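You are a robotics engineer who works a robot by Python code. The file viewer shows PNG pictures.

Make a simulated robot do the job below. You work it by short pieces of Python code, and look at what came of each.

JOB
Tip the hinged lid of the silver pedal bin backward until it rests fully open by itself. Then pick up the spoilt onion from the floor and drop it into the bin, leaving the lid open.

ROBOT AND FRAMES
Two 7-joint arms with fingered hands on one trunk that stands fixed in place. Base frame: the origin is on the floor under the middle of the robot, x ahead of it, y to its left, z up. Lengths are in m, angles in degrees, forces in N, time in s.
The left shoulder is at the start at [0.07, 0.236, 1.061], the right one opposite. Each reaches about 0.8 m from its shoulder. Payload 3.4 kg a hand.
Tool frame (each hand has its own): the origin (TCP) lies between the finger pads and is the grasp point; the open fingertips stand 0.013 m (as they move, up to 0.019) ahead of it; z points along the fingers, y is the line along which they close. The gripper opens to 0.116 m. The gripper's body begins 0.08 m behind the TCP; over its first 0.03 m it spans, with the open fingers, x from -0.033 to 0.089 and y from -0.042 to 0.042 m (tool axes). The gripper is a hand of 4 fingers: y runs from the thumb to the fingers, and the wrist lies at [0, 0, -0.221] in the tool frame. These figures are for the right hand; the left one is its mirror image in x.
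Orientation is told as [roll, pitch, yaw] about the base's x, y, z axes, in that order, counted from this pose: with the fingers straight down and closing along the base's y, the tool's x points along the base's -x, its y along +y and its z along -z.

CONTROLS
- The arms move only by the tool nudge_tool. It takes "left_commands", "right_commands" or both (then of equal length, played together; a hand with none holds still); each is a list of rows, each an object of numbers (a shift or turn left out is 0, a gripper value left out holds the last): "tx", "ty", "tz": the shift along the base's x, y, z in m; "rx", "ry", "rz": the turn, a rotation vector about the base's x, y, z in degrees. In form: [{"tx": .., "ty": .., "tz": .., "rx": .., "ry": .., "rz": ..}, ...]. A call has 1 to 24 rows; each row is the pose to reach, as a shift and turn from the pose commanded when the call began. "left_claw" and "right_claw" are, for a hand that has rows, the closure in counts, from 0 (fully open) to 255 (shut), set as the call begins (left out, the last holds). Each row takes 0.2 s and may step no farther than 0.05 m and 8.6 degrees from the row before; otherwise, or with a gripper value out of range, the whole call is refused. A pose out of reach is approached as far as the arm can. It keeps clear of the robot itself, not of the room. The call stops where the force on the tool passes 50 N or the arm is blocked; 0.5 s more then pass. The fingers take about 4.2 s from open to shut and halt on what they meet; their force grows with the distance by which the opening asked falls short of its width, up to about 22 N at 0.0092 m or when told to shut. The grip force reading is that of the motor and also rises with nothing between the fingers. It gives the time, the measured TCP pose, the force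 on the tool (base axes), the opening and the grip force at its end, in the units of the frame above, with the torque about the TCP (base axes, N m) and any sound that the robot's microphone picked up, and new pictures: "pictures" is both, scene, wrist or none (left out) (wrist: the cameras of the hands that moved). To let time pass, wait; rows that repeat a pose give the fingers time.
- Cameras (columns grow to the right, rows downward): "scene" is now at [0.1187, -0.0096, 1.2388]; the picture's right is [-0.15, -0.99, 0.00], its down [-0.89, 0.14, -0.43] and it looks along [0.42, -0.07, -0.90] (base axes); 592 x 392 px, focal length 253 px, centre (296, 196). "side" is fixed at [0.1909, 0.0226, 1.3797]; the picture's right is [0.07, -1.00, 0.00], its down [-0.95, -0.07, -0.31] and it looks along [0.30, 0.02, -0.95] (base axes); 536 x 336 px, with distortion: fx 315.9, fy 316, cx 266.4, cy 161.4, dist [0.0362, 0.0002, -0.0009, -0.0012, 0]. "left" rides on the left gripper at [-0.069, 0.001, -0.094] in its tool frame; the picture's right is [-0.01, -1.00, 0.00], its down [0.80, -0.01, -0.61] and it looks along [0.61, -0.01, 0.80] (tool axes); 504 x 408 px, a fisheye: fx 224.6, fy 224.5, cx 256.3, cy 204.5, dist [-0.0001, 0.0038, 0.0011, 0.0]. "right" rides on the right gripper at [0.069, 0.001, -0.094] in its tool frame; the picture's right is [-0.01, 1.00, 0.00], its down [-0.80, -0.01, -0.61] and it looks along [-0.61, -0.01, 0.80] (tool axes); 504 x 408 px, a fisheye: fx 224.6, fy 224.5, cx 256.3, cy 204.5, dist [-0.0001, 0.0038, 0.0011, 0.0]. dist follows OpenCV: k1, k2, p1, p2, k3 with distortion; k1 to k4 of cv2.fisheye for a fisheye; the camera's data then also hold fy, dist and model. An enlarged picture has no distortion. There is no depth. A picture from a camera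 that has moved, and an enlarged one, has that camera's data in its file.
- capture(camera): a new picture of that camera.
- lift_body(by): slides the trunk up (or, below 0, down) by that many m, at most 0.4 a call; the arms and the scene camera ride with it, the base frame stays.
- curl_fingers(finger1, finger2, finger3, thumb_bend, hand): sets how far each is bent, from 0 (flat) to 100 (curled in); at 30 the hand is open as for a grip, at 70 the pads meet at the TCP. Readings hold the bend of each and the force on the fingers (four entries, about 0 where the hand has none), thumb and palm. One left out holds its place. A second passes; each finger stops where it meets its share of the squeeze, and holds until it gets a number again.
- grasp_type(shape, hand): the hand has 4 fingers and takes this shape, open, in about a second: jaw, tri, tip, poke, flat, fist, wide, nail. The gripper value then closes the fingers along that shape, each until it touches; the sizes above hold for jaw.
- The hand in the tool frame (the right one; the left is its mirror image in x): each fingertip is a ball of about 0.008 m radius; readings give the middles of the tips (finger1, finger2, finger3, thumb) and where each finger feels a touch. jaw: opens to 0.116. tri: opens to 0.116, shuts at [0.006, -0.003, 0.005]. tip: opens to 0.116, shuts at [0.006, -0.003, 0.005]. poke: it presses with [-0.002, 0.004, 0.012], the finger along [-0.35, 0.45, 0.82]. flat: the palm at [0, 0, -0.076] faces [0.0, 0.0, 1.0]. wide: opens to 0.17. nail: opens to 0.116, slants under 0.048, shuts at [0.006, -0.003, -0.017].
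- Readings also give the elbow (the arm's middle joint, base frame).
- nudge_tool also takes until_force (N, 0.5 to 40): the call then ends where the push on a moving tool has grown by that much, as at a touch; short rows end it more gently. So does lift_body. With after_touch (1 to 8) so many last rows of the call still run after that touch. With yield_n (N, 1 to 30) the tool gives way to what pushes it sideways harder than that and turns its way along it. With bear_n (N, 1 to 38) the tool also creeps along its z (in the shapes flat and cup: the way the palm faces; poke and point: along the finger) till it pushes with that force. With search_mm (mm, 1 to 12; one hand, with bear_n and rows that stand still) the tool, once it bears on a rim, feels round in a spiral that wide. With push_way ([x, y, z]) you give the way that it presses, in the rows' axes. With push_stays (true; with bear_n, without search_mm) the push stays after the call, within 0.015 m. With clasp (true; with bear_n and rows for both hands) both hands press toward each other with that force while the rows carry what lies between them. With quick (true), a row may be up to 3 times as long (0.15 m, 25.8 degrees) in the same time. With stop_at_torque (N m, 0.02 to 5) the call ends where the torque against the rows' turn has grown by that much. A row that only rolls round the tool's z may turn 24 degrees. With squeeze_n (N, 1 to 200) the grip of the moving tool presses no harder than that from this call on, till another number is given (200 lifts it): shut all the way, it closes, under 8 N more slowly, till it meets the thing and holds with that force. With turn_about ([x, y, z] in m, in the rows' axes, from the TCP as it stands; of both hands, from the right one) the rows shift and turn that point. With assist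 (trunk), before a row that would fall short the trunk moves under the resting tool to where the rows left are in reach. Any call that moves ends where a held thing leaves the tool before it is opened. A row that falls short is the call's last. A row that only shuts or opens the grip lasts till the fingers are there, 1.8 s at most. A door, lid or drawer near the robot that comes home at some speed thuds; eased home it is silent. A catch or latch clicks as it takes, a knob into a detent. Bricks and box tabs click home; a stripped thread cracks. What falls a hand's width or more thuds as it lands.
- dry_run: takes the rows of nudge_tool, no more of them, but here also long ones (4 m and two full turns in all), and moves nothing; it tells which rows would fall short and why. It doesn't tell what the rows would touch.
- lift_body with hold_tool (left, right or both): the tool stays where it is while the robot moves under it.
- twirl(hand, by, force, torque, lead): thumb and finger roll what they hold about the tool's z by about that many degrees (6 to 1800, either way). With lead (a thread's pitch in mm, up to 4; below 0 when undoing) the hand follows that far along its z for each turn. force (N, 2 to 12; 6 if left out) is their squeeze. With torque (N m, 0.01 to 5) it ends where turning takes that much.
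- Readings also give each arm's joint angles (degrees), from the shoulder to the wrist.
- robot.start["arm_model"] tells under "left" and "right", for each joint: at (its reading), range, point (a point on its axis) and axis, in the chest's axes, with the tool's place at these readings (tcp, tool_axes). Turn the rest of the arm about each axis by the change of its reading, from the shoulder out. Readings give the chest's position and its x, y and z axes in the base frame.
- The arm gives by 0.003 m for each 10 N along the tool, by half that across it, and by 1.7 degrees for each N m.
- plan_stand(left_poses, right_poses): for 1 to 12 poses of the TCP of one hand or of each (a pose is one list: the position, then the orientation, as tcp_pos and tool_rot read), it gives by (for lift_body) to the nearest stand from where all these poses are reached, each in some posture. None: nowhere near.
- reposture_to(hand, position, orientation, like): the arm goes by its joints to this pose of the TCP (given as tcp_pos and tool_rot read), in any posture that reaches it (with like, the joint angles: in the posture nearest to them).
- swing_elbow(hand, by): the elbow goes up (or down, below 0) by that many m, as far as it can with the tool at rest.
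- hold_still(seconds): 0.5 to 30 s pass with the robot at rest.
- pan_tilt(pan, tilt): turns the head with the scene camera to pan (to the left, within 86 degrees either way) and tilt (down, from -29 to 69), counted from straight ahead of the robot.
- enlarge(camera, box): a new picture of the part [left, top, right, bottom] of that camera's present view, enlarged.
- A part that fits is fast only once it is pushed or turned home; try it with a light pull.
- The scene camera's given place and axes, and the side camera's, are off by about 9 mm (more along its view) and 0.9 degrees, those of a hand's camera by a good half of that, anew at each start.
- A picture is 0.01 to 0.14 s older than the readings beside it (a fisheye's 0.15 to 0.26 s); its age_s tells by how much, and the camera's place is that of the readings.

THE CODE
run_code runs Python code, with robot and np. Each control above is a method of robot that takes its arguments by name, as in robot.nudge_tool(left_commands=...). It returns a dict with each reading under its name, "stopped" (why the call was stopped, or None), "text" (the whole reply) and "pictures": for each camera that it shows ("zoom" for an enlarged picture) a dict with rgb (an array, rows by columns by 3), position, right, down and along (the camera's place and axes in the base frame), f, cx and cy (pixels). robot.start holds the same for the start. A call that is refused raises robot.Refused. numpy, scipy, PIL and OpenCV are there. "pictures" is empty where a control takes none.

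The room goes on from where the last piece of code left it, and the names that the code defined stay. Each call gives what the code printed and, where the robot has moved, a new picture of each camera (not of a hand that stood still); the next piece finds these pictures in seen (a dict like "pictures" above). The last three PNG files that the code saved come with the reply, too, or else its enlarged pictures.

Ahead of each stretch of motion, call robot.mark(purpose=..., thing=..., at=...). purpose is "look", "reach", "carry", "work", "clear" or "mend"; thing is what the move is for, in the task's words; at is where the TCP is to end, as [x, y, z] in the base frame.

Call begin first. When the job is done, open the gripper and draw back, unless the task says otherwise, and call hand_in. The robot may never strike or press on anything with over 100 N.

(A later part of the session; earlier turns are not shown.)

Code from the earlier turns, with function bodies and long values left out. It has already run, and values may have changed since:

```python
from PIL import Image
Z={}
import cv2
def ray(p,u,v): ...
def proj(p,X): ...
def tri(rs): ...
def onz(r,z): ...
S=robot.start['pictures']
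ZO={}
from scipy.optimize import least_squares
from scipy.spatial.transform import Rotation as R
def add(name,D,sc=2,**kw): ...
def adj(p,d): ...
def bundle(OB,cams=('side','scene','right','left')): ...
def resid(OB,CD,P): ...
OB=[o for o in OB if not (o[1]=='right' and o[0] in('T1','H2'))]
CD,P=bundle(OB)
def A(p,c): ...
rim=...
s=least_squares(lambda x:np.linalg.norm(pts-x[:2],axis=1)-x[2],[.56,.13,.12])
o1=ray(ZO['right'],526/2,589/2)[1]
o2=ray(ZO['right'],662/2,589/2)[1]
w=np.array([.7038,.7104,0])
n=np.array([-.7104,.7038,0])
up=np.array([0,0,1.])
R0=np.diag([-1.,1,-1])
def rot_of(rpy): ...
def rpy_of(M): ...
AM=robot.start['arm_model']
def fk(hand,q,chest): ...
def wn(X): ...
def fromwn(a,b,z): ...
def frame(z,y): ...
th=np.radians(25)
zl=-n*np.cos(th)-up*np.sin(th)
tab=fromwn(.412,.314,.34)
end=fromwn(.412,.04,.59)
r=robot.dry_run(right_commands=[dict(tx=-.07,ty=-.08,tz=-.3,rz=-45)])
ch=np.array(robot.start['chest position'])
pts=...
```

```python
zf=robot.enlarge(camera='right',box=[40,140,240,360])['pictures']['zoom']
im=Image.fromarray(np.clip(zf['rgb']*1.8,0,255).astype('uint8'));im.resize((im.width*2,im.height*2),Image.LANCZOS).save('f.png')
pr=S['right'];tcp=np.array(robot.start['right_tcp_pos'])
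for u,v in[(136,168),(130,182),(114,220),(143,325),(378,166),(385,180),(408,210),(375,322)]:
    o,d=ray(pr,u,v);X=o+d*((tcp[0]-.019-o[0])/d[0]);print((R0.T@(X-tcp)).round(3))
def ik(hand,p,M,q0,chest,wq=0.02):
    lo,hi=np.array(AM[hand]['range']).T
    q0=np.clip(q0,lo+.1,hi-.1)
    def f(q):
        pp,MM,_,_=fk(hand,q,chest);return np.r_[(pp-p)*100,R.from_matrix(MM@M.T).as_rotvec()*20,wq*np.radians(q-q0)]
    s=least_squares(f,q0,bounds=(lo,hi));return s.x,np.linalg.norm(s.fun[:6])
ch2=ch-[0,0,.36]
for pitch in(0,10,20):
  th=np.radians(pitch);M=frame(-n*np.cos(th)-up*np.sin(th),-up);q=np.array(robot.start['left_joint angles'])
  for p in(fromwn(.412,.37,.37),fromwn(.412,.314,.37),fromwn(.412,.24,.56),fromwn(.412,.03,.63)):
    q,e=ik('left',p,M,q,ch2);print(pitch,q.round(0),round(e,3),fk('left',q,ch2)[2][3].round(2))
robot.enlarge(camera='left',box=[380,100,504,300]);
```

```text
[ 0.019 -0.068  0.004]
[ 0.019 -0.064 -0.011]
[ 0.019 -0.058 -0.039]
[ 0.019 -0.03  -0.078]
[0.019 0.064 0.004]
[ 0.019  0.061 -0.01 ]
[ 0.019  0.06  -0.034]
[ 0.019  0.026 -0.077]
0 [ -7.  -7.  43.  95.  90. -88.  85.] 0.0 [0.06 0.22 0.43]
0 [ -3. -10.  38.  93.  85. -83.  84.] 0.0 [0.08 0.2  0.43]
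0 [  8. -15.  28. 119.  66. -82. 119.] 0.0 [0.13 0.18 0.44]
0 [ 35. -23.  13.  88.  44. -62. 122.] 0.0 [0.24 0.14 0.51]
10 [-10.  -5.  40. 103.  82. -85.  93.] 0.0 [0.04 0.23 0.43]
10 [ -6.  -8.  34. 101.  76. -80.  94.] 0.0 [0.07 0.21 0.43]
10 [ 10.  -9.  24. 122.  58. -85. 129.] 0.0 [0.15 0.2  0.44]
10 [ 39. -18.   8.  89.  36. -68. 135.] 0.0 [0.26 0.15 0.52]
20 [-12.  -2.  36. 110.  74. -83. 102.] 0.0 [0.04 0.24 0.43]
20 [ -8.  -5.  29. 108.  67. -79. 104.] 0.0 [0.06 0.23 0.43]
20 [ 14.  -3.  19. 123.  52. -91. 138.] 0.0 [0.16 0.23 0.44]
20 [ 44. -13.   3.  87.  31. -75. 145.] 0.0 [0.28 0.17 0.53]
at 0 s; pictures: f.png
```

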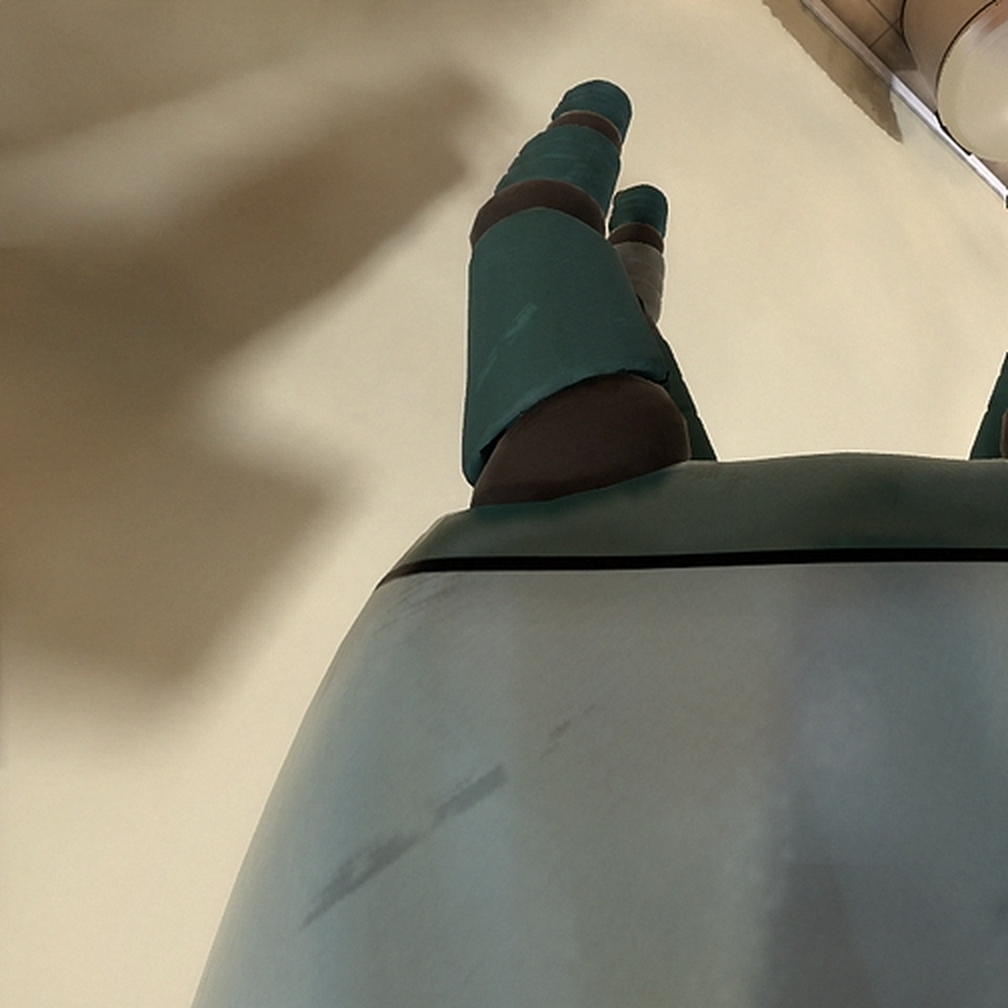

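```python
from scipy.spatial.transform import Slerp
def show(r,hands=('left','right')):
    global last
    last=r
    print('t',r['time'],'stopped',r['stopped'],'chest',r.get('chest position'))
    for h in hands:
        print(h,r[h+'_tcp_pos'],'wn',wn(r[h+'_tcp_pos']),r[h+'_tool_rot'],'F',r[h+'_ft_force'],'open',r[h+'_opening'],r[h+'_grasp_force'],'ff',r[h+'_finger forces'])
        print('   q',r[h+'_joint angles'],'elbow',r[h+'_elbow'],wn(r[h+'_elbow']))
    for l in r['text'].split('\n'):
        if not l.startswith(('left_','right_','time','chest','trunk','head')) or 'touch' in l: print('  >',l)
def pose(h): return np.array(last[h+'_tcp_pos']),rot_of(last[h+'_tool_rot'])
def torows(h,poses):
    p0,M0=pose(h);rows=[]
    for p,M in poses:
        d=p-p0;rv=np.degrees(R.from_matrix(M@M0.T).as_rotvec())
        rows.append(dict(zip(('tx','ty','tz','rx','ry','rz'),map(float,np.r_[d,rv]))))
    return rows
def ease(N):
    v=np.minimum(1,np.minimum(np.arange(1,N+1),np.arange(N,0,-1))/2.5);return np.cumsum(v)/v.sum()
def path(h,p1,M1=None,via=(),step=.04,astep=7.5):
    p0,M0=pose(h);M1=M0 if M1 is None else M1
    C=np.array([p0,*via,p1]);from math import comb
    k=len(C)-1;ts=np.linspace(0,1,200)
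    B=np.array([sum(comb(k,i)*t**i*(1-t)**(k-i)*C[i] for i in range(k+1)) for t in ts])
    L=np.r_[0,np.cumsum(np.linalg.norm(np.diff(B,axis=0),axis=1))]
    ang=np.degrees(R.from_matrix(M1@M0.T).magnitude())
    N=int(np.ceil(max(L[-1]/step,ang/astep)+1.6))
    sl=Slerp([0,1],R.from_matrix([M0,M1]))
    return [(np.array([np.interp(s*L[-1],L,B[:,j]) for j in range(3)]),sl(min(1,s)).as_matrix()) for s in ease(N)]
th=np.radians(6);ML=frame(-n*np.cos(th)-up*np.sin(th),-up)
pre=fromwn(.412,.362,.370)
robot.mark(purpose='reach',thing='hinged lid of the silver pedal bin',at=[float(x) for x in pre])
r=robot.lift_body(by=-0.28);show(r)
rows=torows('left',path('left',pre,ML))
d=robot.dry_run(left_commands=rows);print(len(rows),d['text'])
if r['stopped'] is None and 'every row is in reach' in d['text']:
    r=robot.nudge_tool(left_commands=rows,left_claw=125);show(r);print(r['left_fingertips'])
```

```text
t 3.8 stopped None chest [0.0014, 0.0002, 0.7812]
left [0.4164, 0.2875, 0.4597] wn [0.413  0.3932 0.4596] [0.0, 0.1, 0.0] F [0.1, -0.1, -0.3] open 0.1159 0.1 ff [0.0, 0.0, 0.1, 0.1, 0.0, 0.1]
   q [14.3, 36.3, -12.1, 114.1, 42.7, -115.4, 116.0] elbow [0.1527, 0.3942, 0.5719] [0.3032 0.6556 0.5718]
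right [0.4164, -0.1264, 0.4636] wn [0.119  0.1019 0.4635] [-0.1, 0.0, 0.0] F [0.3, 0.3, -0.7] open 0.1159 0.0 ff [0.0, 0.0, 0.0, 0.0, 0.0, 0.1]
   q [31.9, 25.1, -41.1, 110.9, 43.1, -115.2, -38.7] elbow [0.2252, -0.334, 0.5748] [-0.1631  0.0916  0.5747]
15 every row is in reach
left fingertips at the last pose, as now bent (base frame): [[0.449, 0.279, 0.303], [0.422, 0.252, 0.303], [0.432, 0.242, 0.434], [0.459, 0.269, 0.434]]
t 7.4 stopped None chest [0.0006, -0.0001, 0.7815]
left [0.4383, 0.2642, 0.3701] wn [0.4119 0.3612 0.37  ] [-83.9, -0.1, 45.5] F [0.6, 0.1, -0.8] open 0.059 0.0 ff [0.0, 0.0, 0.0, 0.1, 0.0, 0.0]
   q [-12.6, 6.1, 26.6, 80.8, 100.8, -72.1, 73.3] elbow [0.0358, 0.2777, 0.5109] [0.1382 0.6566 0.5108]
right [0.4172, -0.1254, 0.4615] wn [0.1202 0.102  0.4614] [-0.1, 0.0, 0.0] F [0.8, -0.1, 0.7] open 0.1159 0.2 ff [0.0, 0.0, 0.0, 0.1, 0.1, 0.1]
   q [31.9, 25.1, -41.2, 110.6, 43.0, -114.9, -38.8] elbow [0.223, -0.3362, 0.5783] [-0.1662  0.0916  0.5782]
  > left joints allow a turn about the tool's z of: [240.0, -100.0]
[[-0.0189, 0.0386, 0.0051], [0.0192, 0.0375, 0.0049], [0.0194, -0.0382, 0.0056], [-0.019, -0.037, 0.005]]
at 7 s; pictures: scene, right, left, side
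```

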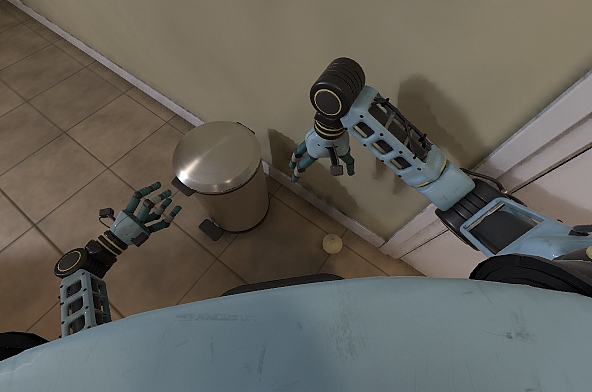

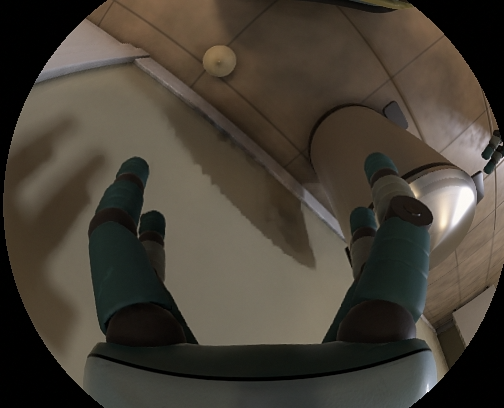

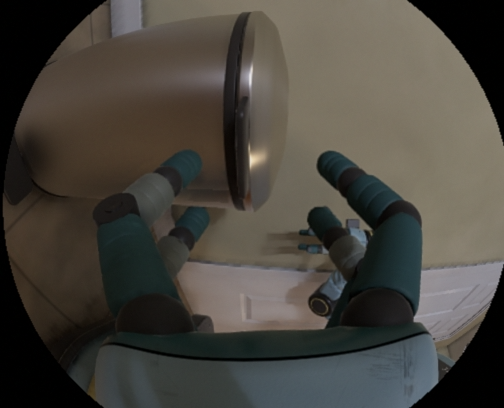

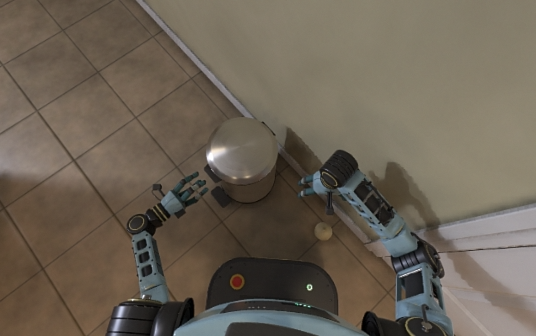

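```python
def zoom(cam,box,name=None,sc=2,gain=1.4,marks=()):
    p=robot.enlarge(camera=cam,box=box)['pictures']['zoom']
    im=Image.fromarray(np.clip(p['rgb']*gain,0,255).astype('uint8'));im=np.array(im.resize((im.width*sc,im.height*sc),Image.LANCZOS))
    for X in marks:
        u,v=(proj(p,X)+.5)*sc-.5;cv2.circle(im,(int(u),int(v)),3,(255,0,0),-1)
    Image.fromarray(im).save((name or 'z_'+cam)+'.png');return p
def tips(h):
    p,M=pose(h);return [p+M@np.array(t) for t in last[h+'_fingertips']]
S2=dict(seen)
print([wn(t) for t in tips('left')])
mk=tips('left')+[P['tabA'],P['tabB']]
Z2={}
Z2['left']=zoom('left',[160,60,320,230],marks=mk)
Z2['scene']=zoom('scene',[125,150,225,230],marks=mk)
Z2['right']=zoom('right',[430,120,504,220],marks=mk)
```

```text
[array([0.4308, 0.3603, 0.3312]), array([0.3927, 0.3602, 0.3322]), array([0.3924, 0.3515, 0.4074]), array([0.4308, 0.3524, 0.4063])]
at 7 s; pictures: z_left.png, z_scene.png, z_right.png
```

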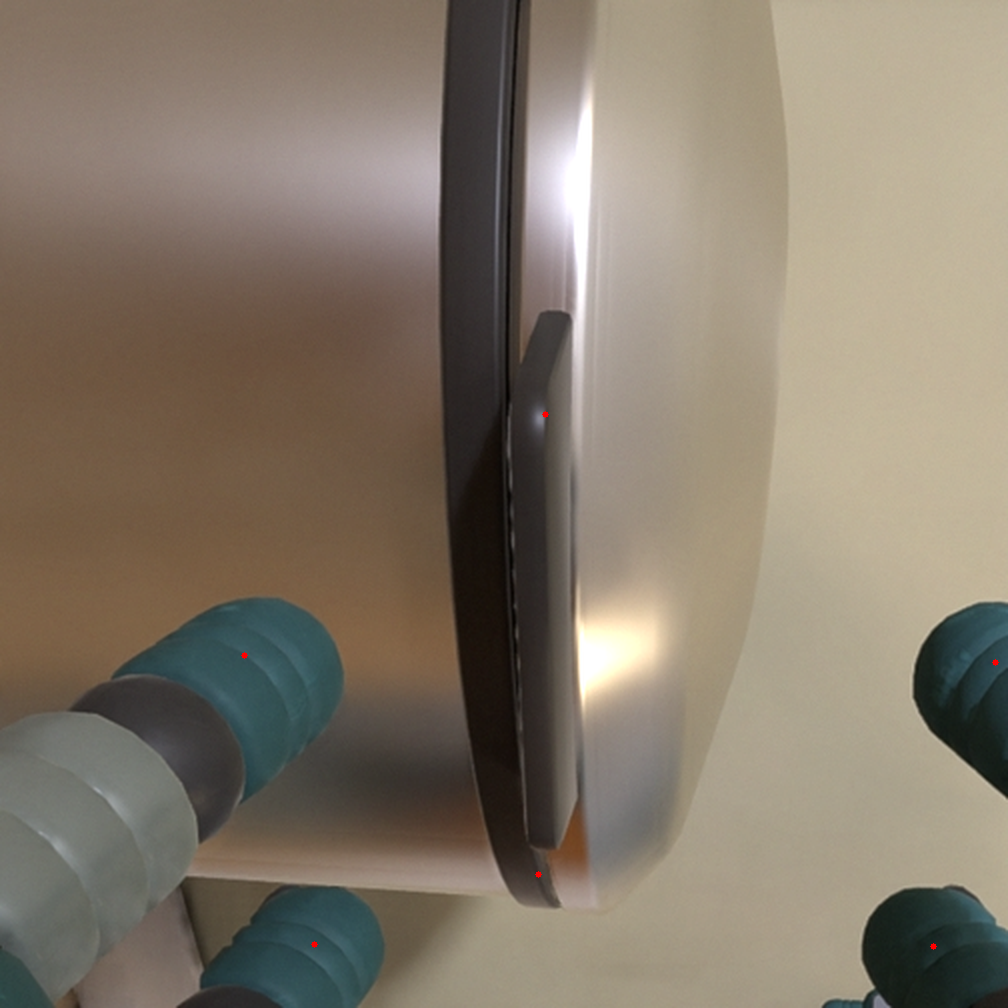

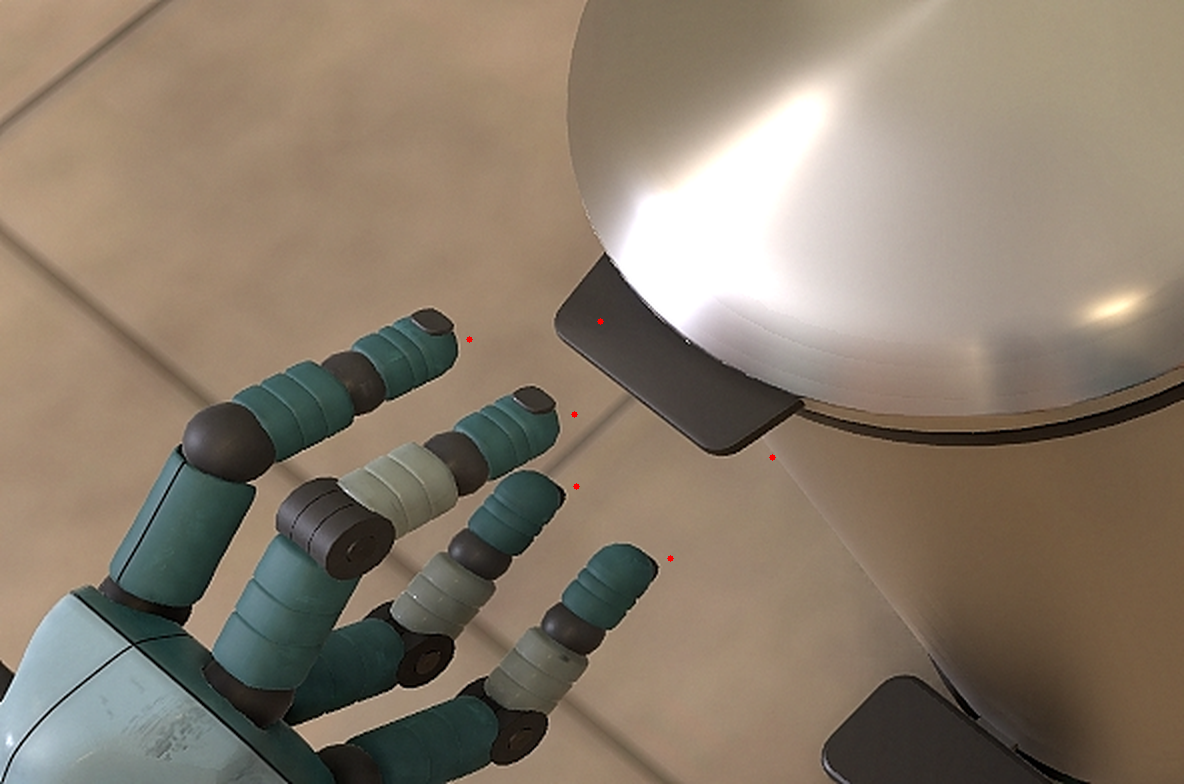

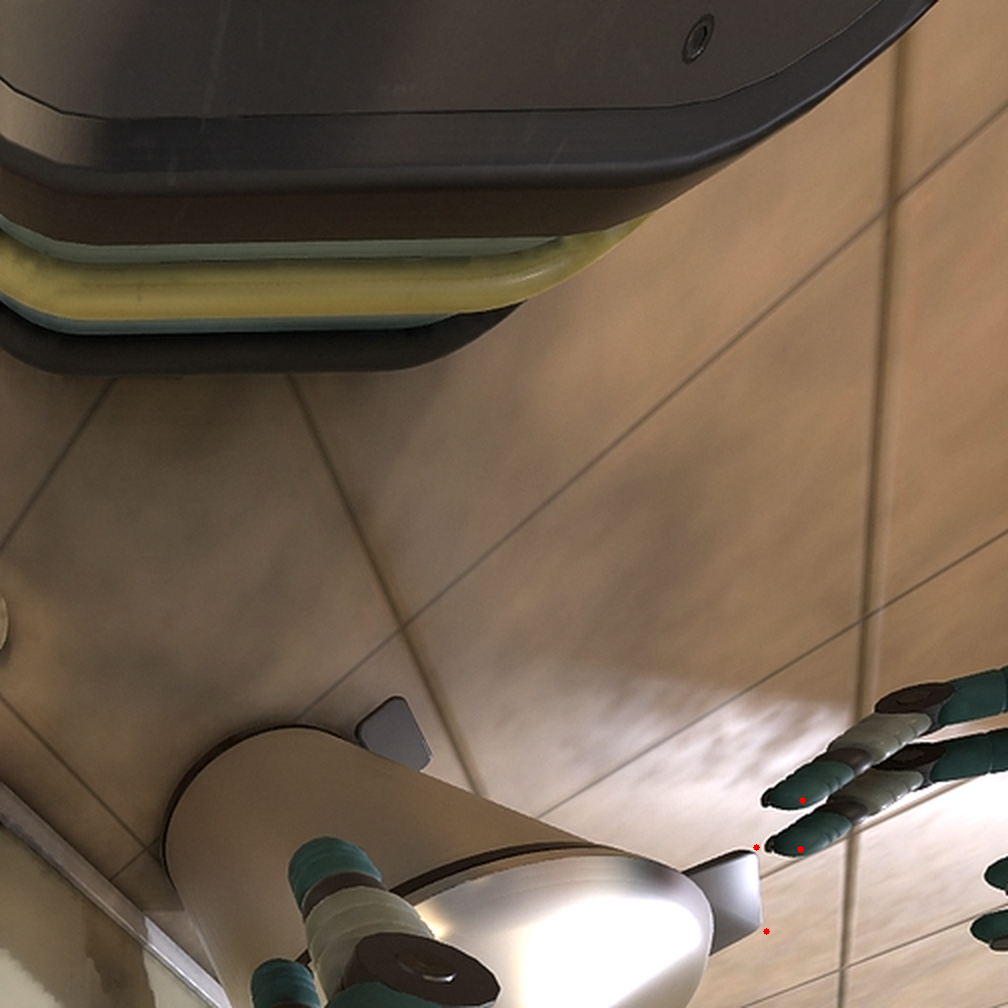

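```python
tipoff=np.array([0,.038,.005])
def tcp_for(ball,M): return ball-M@tipoff
p1=tcp_for(fromwn(.412,.3162,.337),ML)
robot.mark(purpose='reach',thing='hinged lid of the silver pedal bin',at=[float(x) for x in p1])
r=robot.nudge_tool(left_commands=torows('left',path('left',p1,ML,step=.013)));show(r,['left'])
print([wn(t) for t in tips('left')])
mk=tips('left')
zoom('left',[160,100,320,260],marks=mk);zoom('scene',[145,155,215,215]);
```

```text
t 9.0 stopped None chest [0.0008, -0.0002, 0.7815]
left [0.4697, 0.2333, 0.3738] wn [0.412  0.3172 0.3737] [-83.8, 0.0, 44.9] F [0.2, 0.4, 0.1] open 0.059 0.1 ff [0.0, 0.1, 0.1, 0.0, 0.0, 0.0]
   q [-8.7, 4.6, 22.8, 80.3, 97.5, -68.4, 75.2] elbow [0.0532, 0.2685, 0.5096] [0.1439 0.6378 0.5095]
  > left joints allow a turn about the tool's z of: [240.0, -100.0]
[array([0.4309, 0.3161, 0.3348]), array([0.3928, 0.3165, 0.3359]), array([0.3925, 0.3076, 0.4111]), array([0.4309, 0.3081, 0.41  ])]
at 9 s; pictures: scene, left, side, z_left.png, z_scene.png
```

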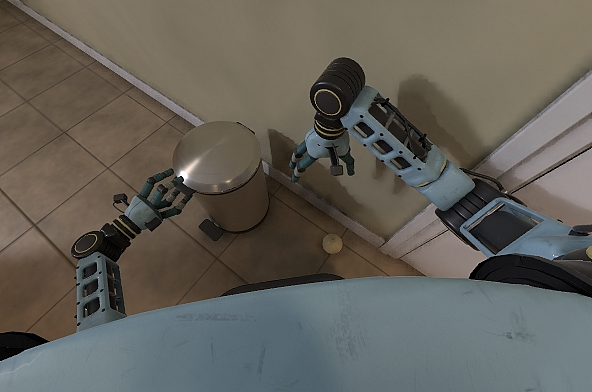

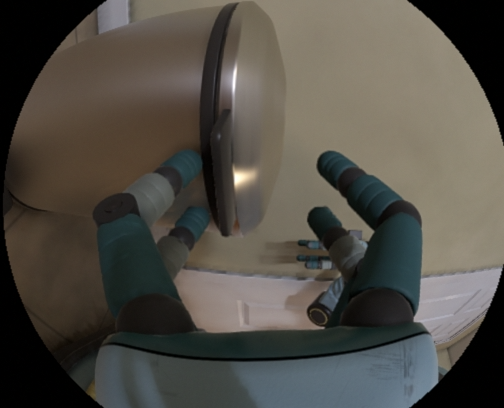

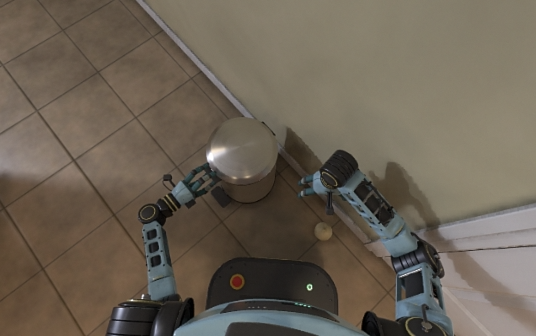

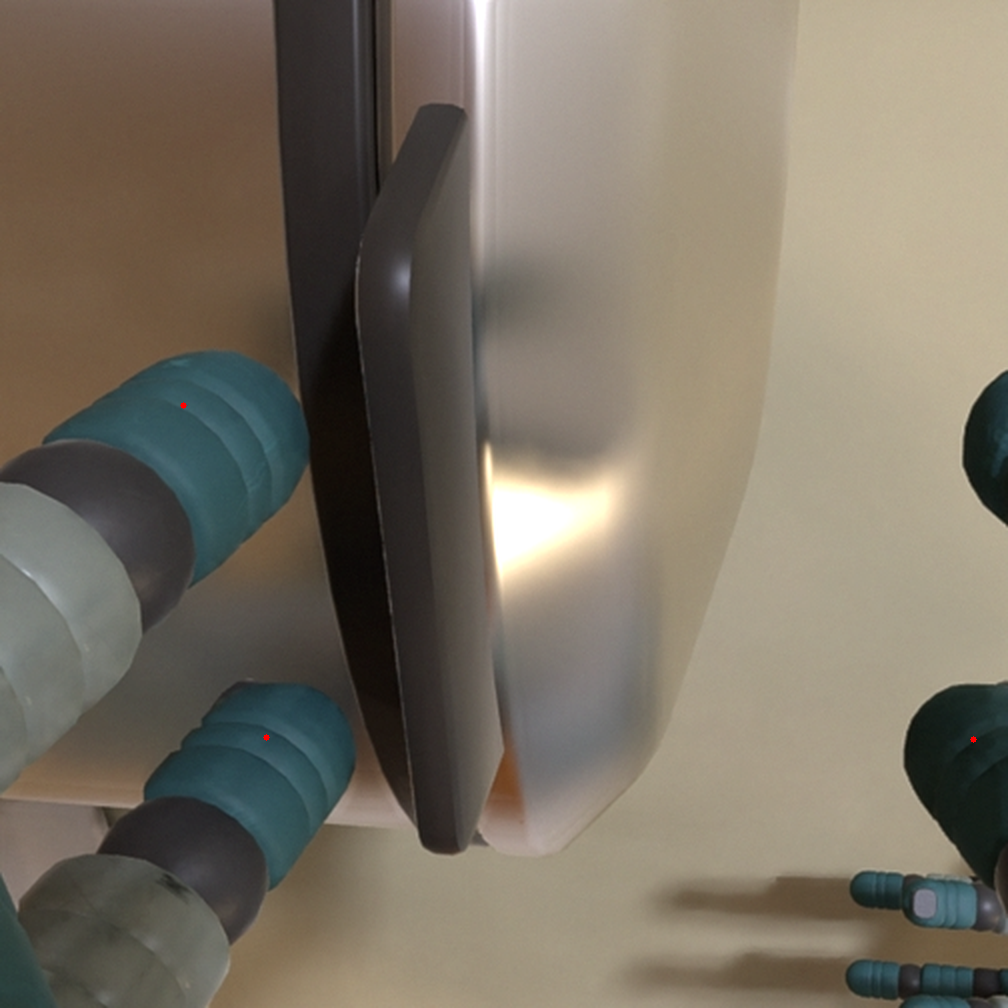

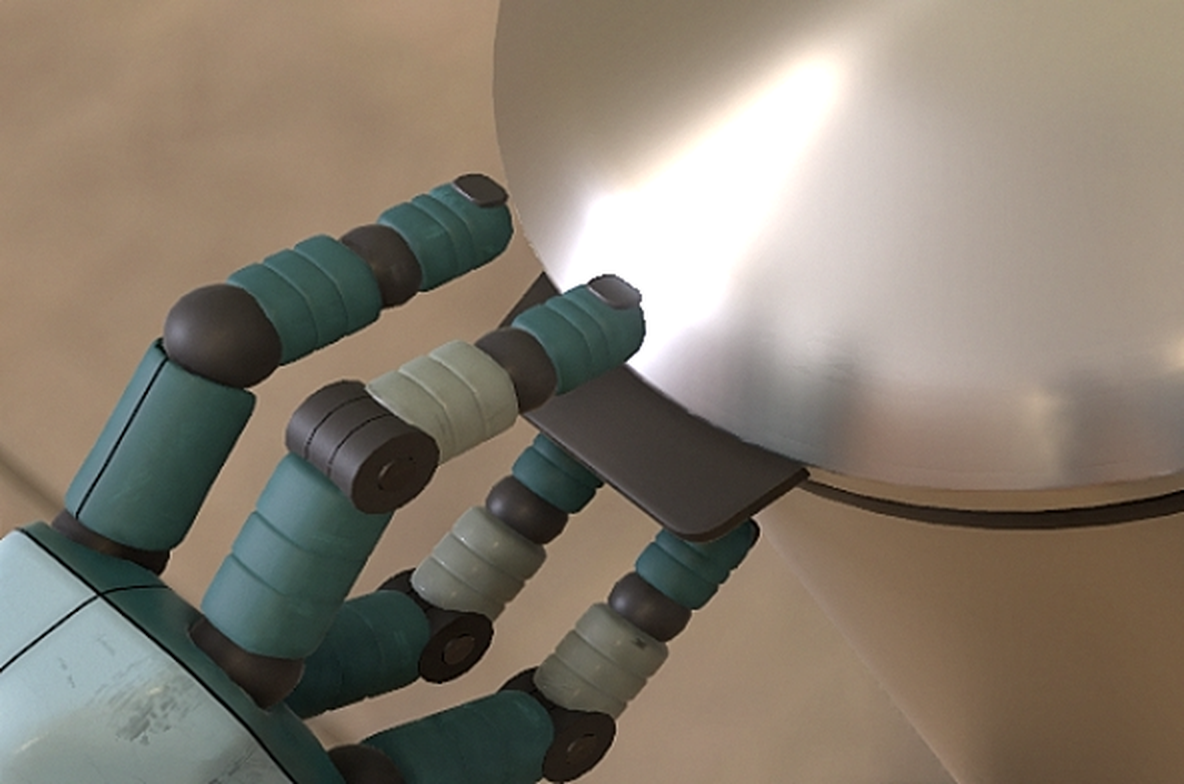

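```python
H=fromwn(.412,.060,.352)
def ball(a,rr,off=-.0075):
    a=np.radians(a);return H+rr*(n*np.cos(a)+up*np.sin(a))+off*(-n*np.sin(a)+up*np.cos(a))
angs=[-1,0.5,2.5,5,8,12,16,21,26,31,36,41,46,51,55,58,60]
poses=[(tcp_for(ball(a,np.interp(a,[0,4,20,60],[.2555,.255,.251,.249])),ML),ML) for a in angs]
rows=torows('left',poses)
d=robot.dry_run(left_commands=rows+torows('left',[(tcp_for(ball(a,.248),ML),ML) for a in (70,80,90,100)]));print(d['text'])
if 'every row is in reach' in d['text']:
    robot.mark(purpose='work',thing='hinged lid of the silver pedal bin',at=[float(x) for x in tcp_for(ball(95,.248),ML)])
    r=robot.nudge_tool(left_commands=rows);show(r,['left'])
    print([wn(t) for t in tips('left')])
    Z3={'left':zoom('left',[110,60,330,280],marks=tips('left')),'scene':zoom('scene',[140,40,290,200])}
```

```text
every row is in reach
left fingertips at the last pose, as now bent (base frame): [[0.69, 0.04, 0.598], [0.663, 0.013, 0.598], [0.669, 0.008, 0.674], [0.696, 0.035, 0.674]]
t 12.9 stopped None chest [0.001, -0.0003, 0.7815]
left [0.5578, 0.1446, 0.6014] wn [0.411  0.1921 0.6013] [-84.3, 0.2, 45.3] F [-0.1, -0.7, -0.5] open 0.059 0.1 ff [0.0, 0.6, 0.0, 0.0, 0.1, 0.0]
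   q [4.0, 7.1, 7.4, 112.1, 70.6, -57.6, 126.9] elbow [0.1191, 0.2735, 0.511] [0.1938 0.5945 0.5109]
  > left_touch: [-, [0.0191, 0.0327, 0.011], -, -]
  > left joints allow a turn about the tool's z of: [300.0, -50.0]
[array([0.4298, 0.1909, 0.5624]), array([0.3922, 0.1909, 0.5653]), array([0.3917, 0.1828, 0.6389]), array([0.4301, 0.1835, 0.6376])]
at 13 s; pictures: scene, left, side, z_left.png, z_scene.png
```

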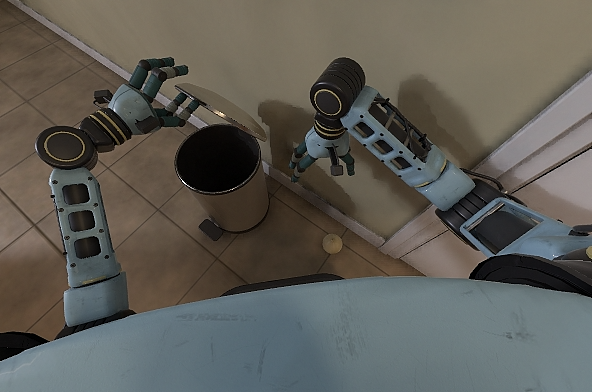

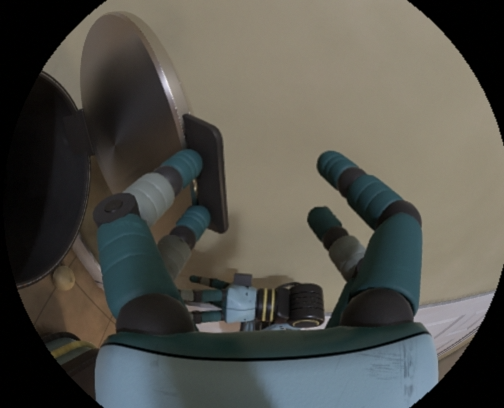

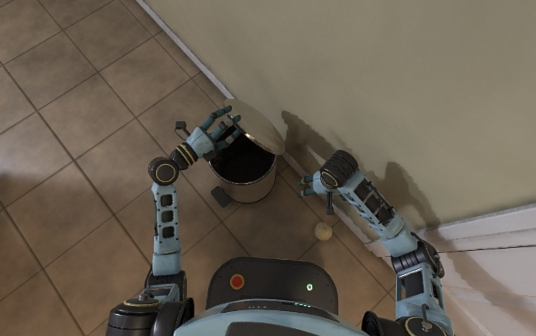

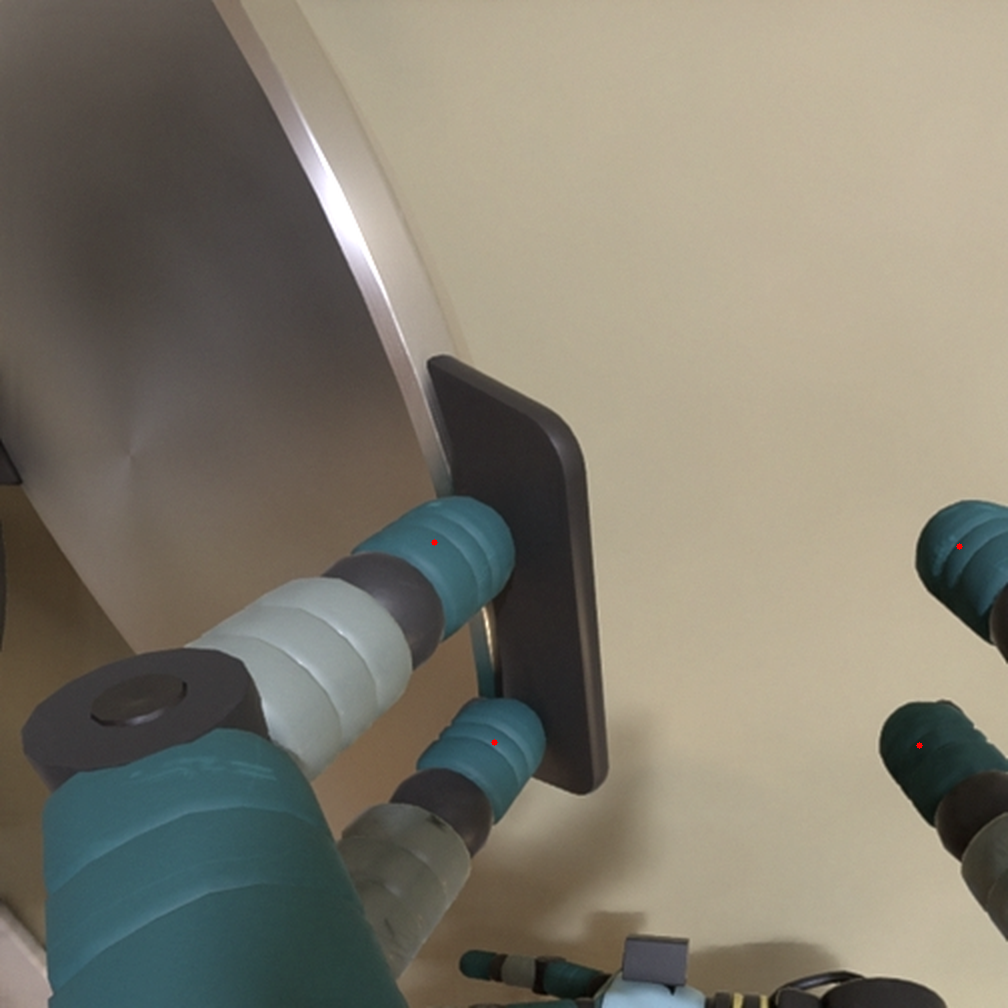

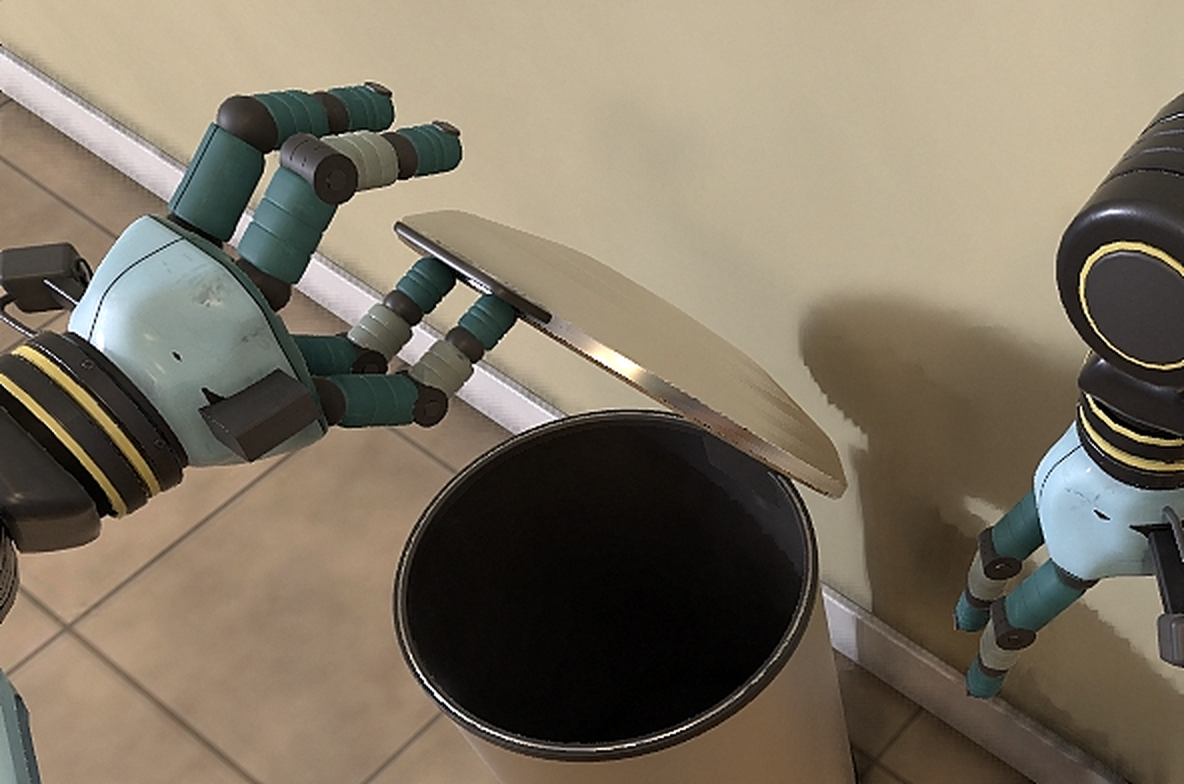

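```python
angs=[62,65,69,73,77,80,82.5,84.5,86.5,88,89.5,90.5,91.5]
poses=[(tcp_for(ball(a,.2495),ML),ML) for a in angs]
r=robot.nudge_tool(left_commands=torows('left',poses));show(r,['left'])
print([wn(t) for t in tips('left')])
Z4={'left':zoom('left',[110,60,330,280],marks=tips('left')),'scene':zoom('scene',[160,30,310,200]),'side':zoom('side',[195,70,315,200])}
```

```text
t 16.9 stopped None chest [0.002, -0.0008, 0.7823]
left [0.6504, 0.0554, 0.6417] wn [0.4128 0.0636 0.6416] [-84.1, -0.2, 45.4] F [-0.2, -1.3, 0.3] open 0.059 0.1 ff [0.1, 0.1, 0.0, 0.1, 0.1, 0.0]
   q [25.4, -0.6, -4.1, 93.2, 56.0, -51.7, 133.7] elbow [0.2133, 0.2302, 0.5436] [0.2293 0.4971 0.5435]
  > left joints allow a turn about the tool's z of: [360.0, -40.0]
[array([0.4318, 0.0625, 0.6028]), array([0.3933, 0.0636, 0.6043]), array([0.3933, 0.054 , 0.679 ]), array([0.4317, 0.0548, 0.678 ])]
at 17 s; pictures: scene, left, side, z_left.png, z_scene.png, z_side.png
```

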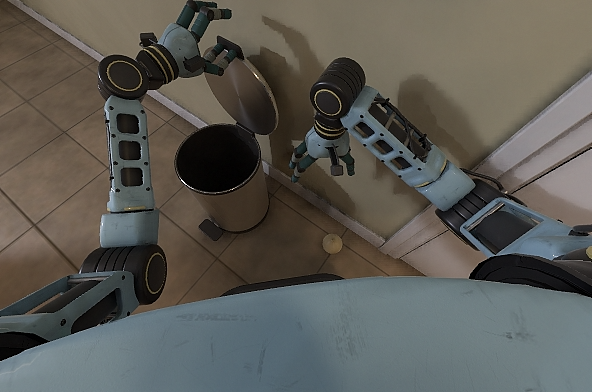

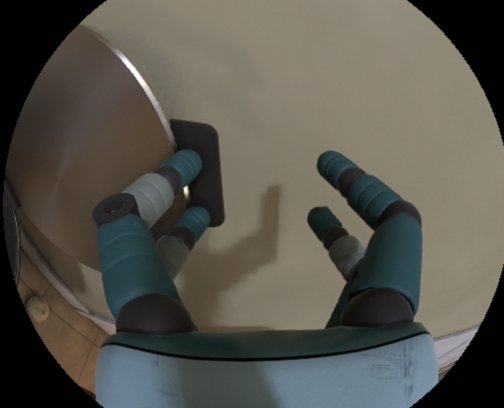

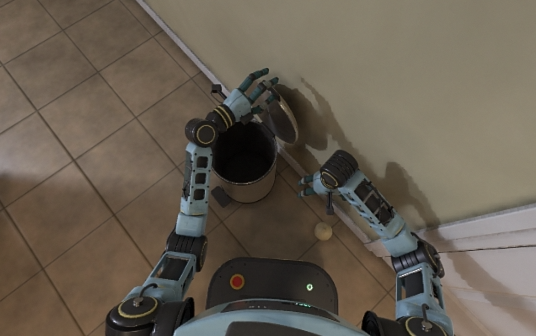

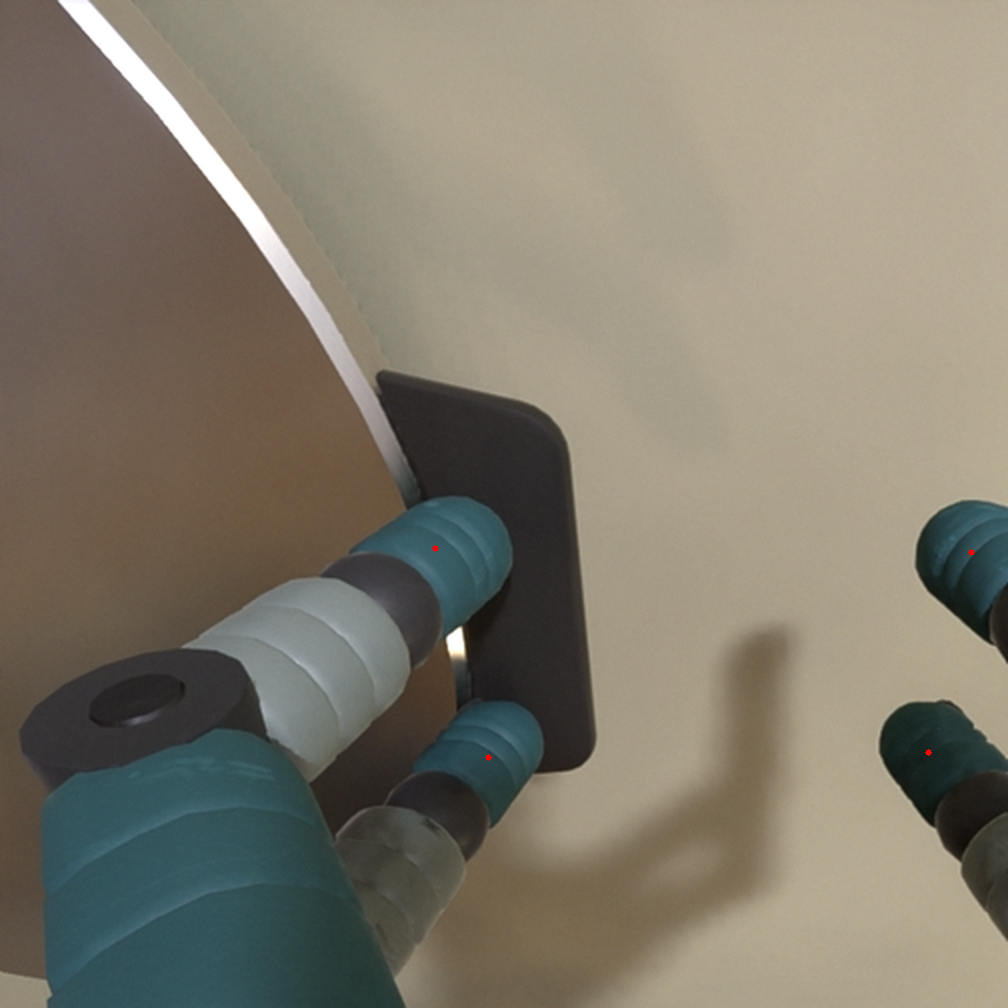

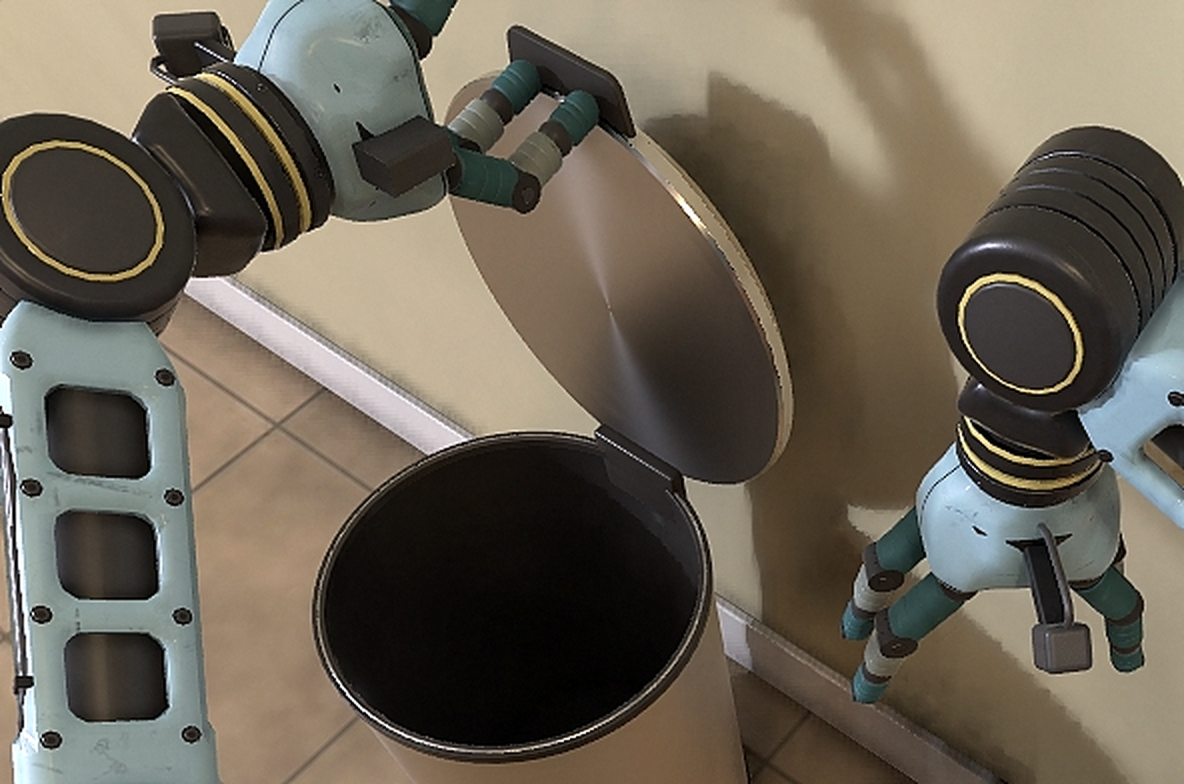

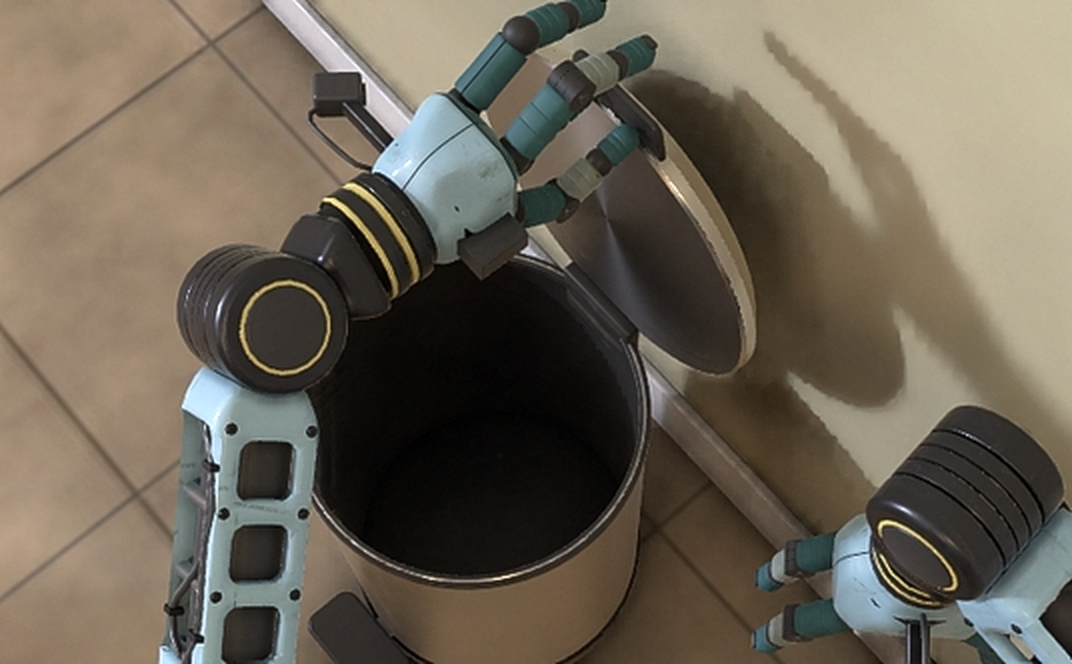

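```python
p0,M0=pose('left')
base=ball(91.5,.2495)
poses=[(p0+ball(a,.2495)-base,M0) for a in np.arange(92.1,98.2,.6)]
r=robot.nudge_tool(left_commands=torows('left',poses),until_force=2.5);show(r,['left'])
print([wn(t) for t in tips('left')])
Z5={'left':zoom('left',[110,60,330,280],marks=tips('left')),'scene':zoom('scene',[160,30,310,200]),'side':zoom('side',[195,70,315,200])}
```

```text
t 19.2 stopped stopped in row 9 (left hand): the force on the tool changed by as much as was asked; the commanded pose now lies on the row's line, as far along as the tool got chest [0.0019, -0.0008, 0.7823]
left [0.6639, 0.0406, 0.6409] wn [0.4118 0.0436 0.6408] [-84.0, -0.2, 45.3] F [-1.2, 1.1, 0.2] open 0.0591 0.1 ff [0.0, 1.3, 0.0, 0.0, 0.0, 0.0]
   q [28.0, -2.1, -5.0, 89.0, 55.2, -50.1, 132.9] elbow [0.2241, 0.2242, 0.5519] [0.2327 0.4852 0.5518]
  > left_touch: [-, [0.0216, 0.0411, 0.0127], -, -]
  > left joints allow a turn about the tool's z of: [360.0, -40.0]
  > stopped in row 9 (left hand): the force on the tool changed by as much as was asked; the commanded pose now lies on the row's line, as far along as the tool got
[array([0.4308, 0.0425, 0.602 ]), array([0.3931, 0.0426, 0.6024]), array([0.3923, 0.034 , 0.6782]), array([0.4307, 0.0347, 0.6772])]
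at 19 s; pictures: scene, left, side, z_left.png, z_scene.png, z_side.png
```

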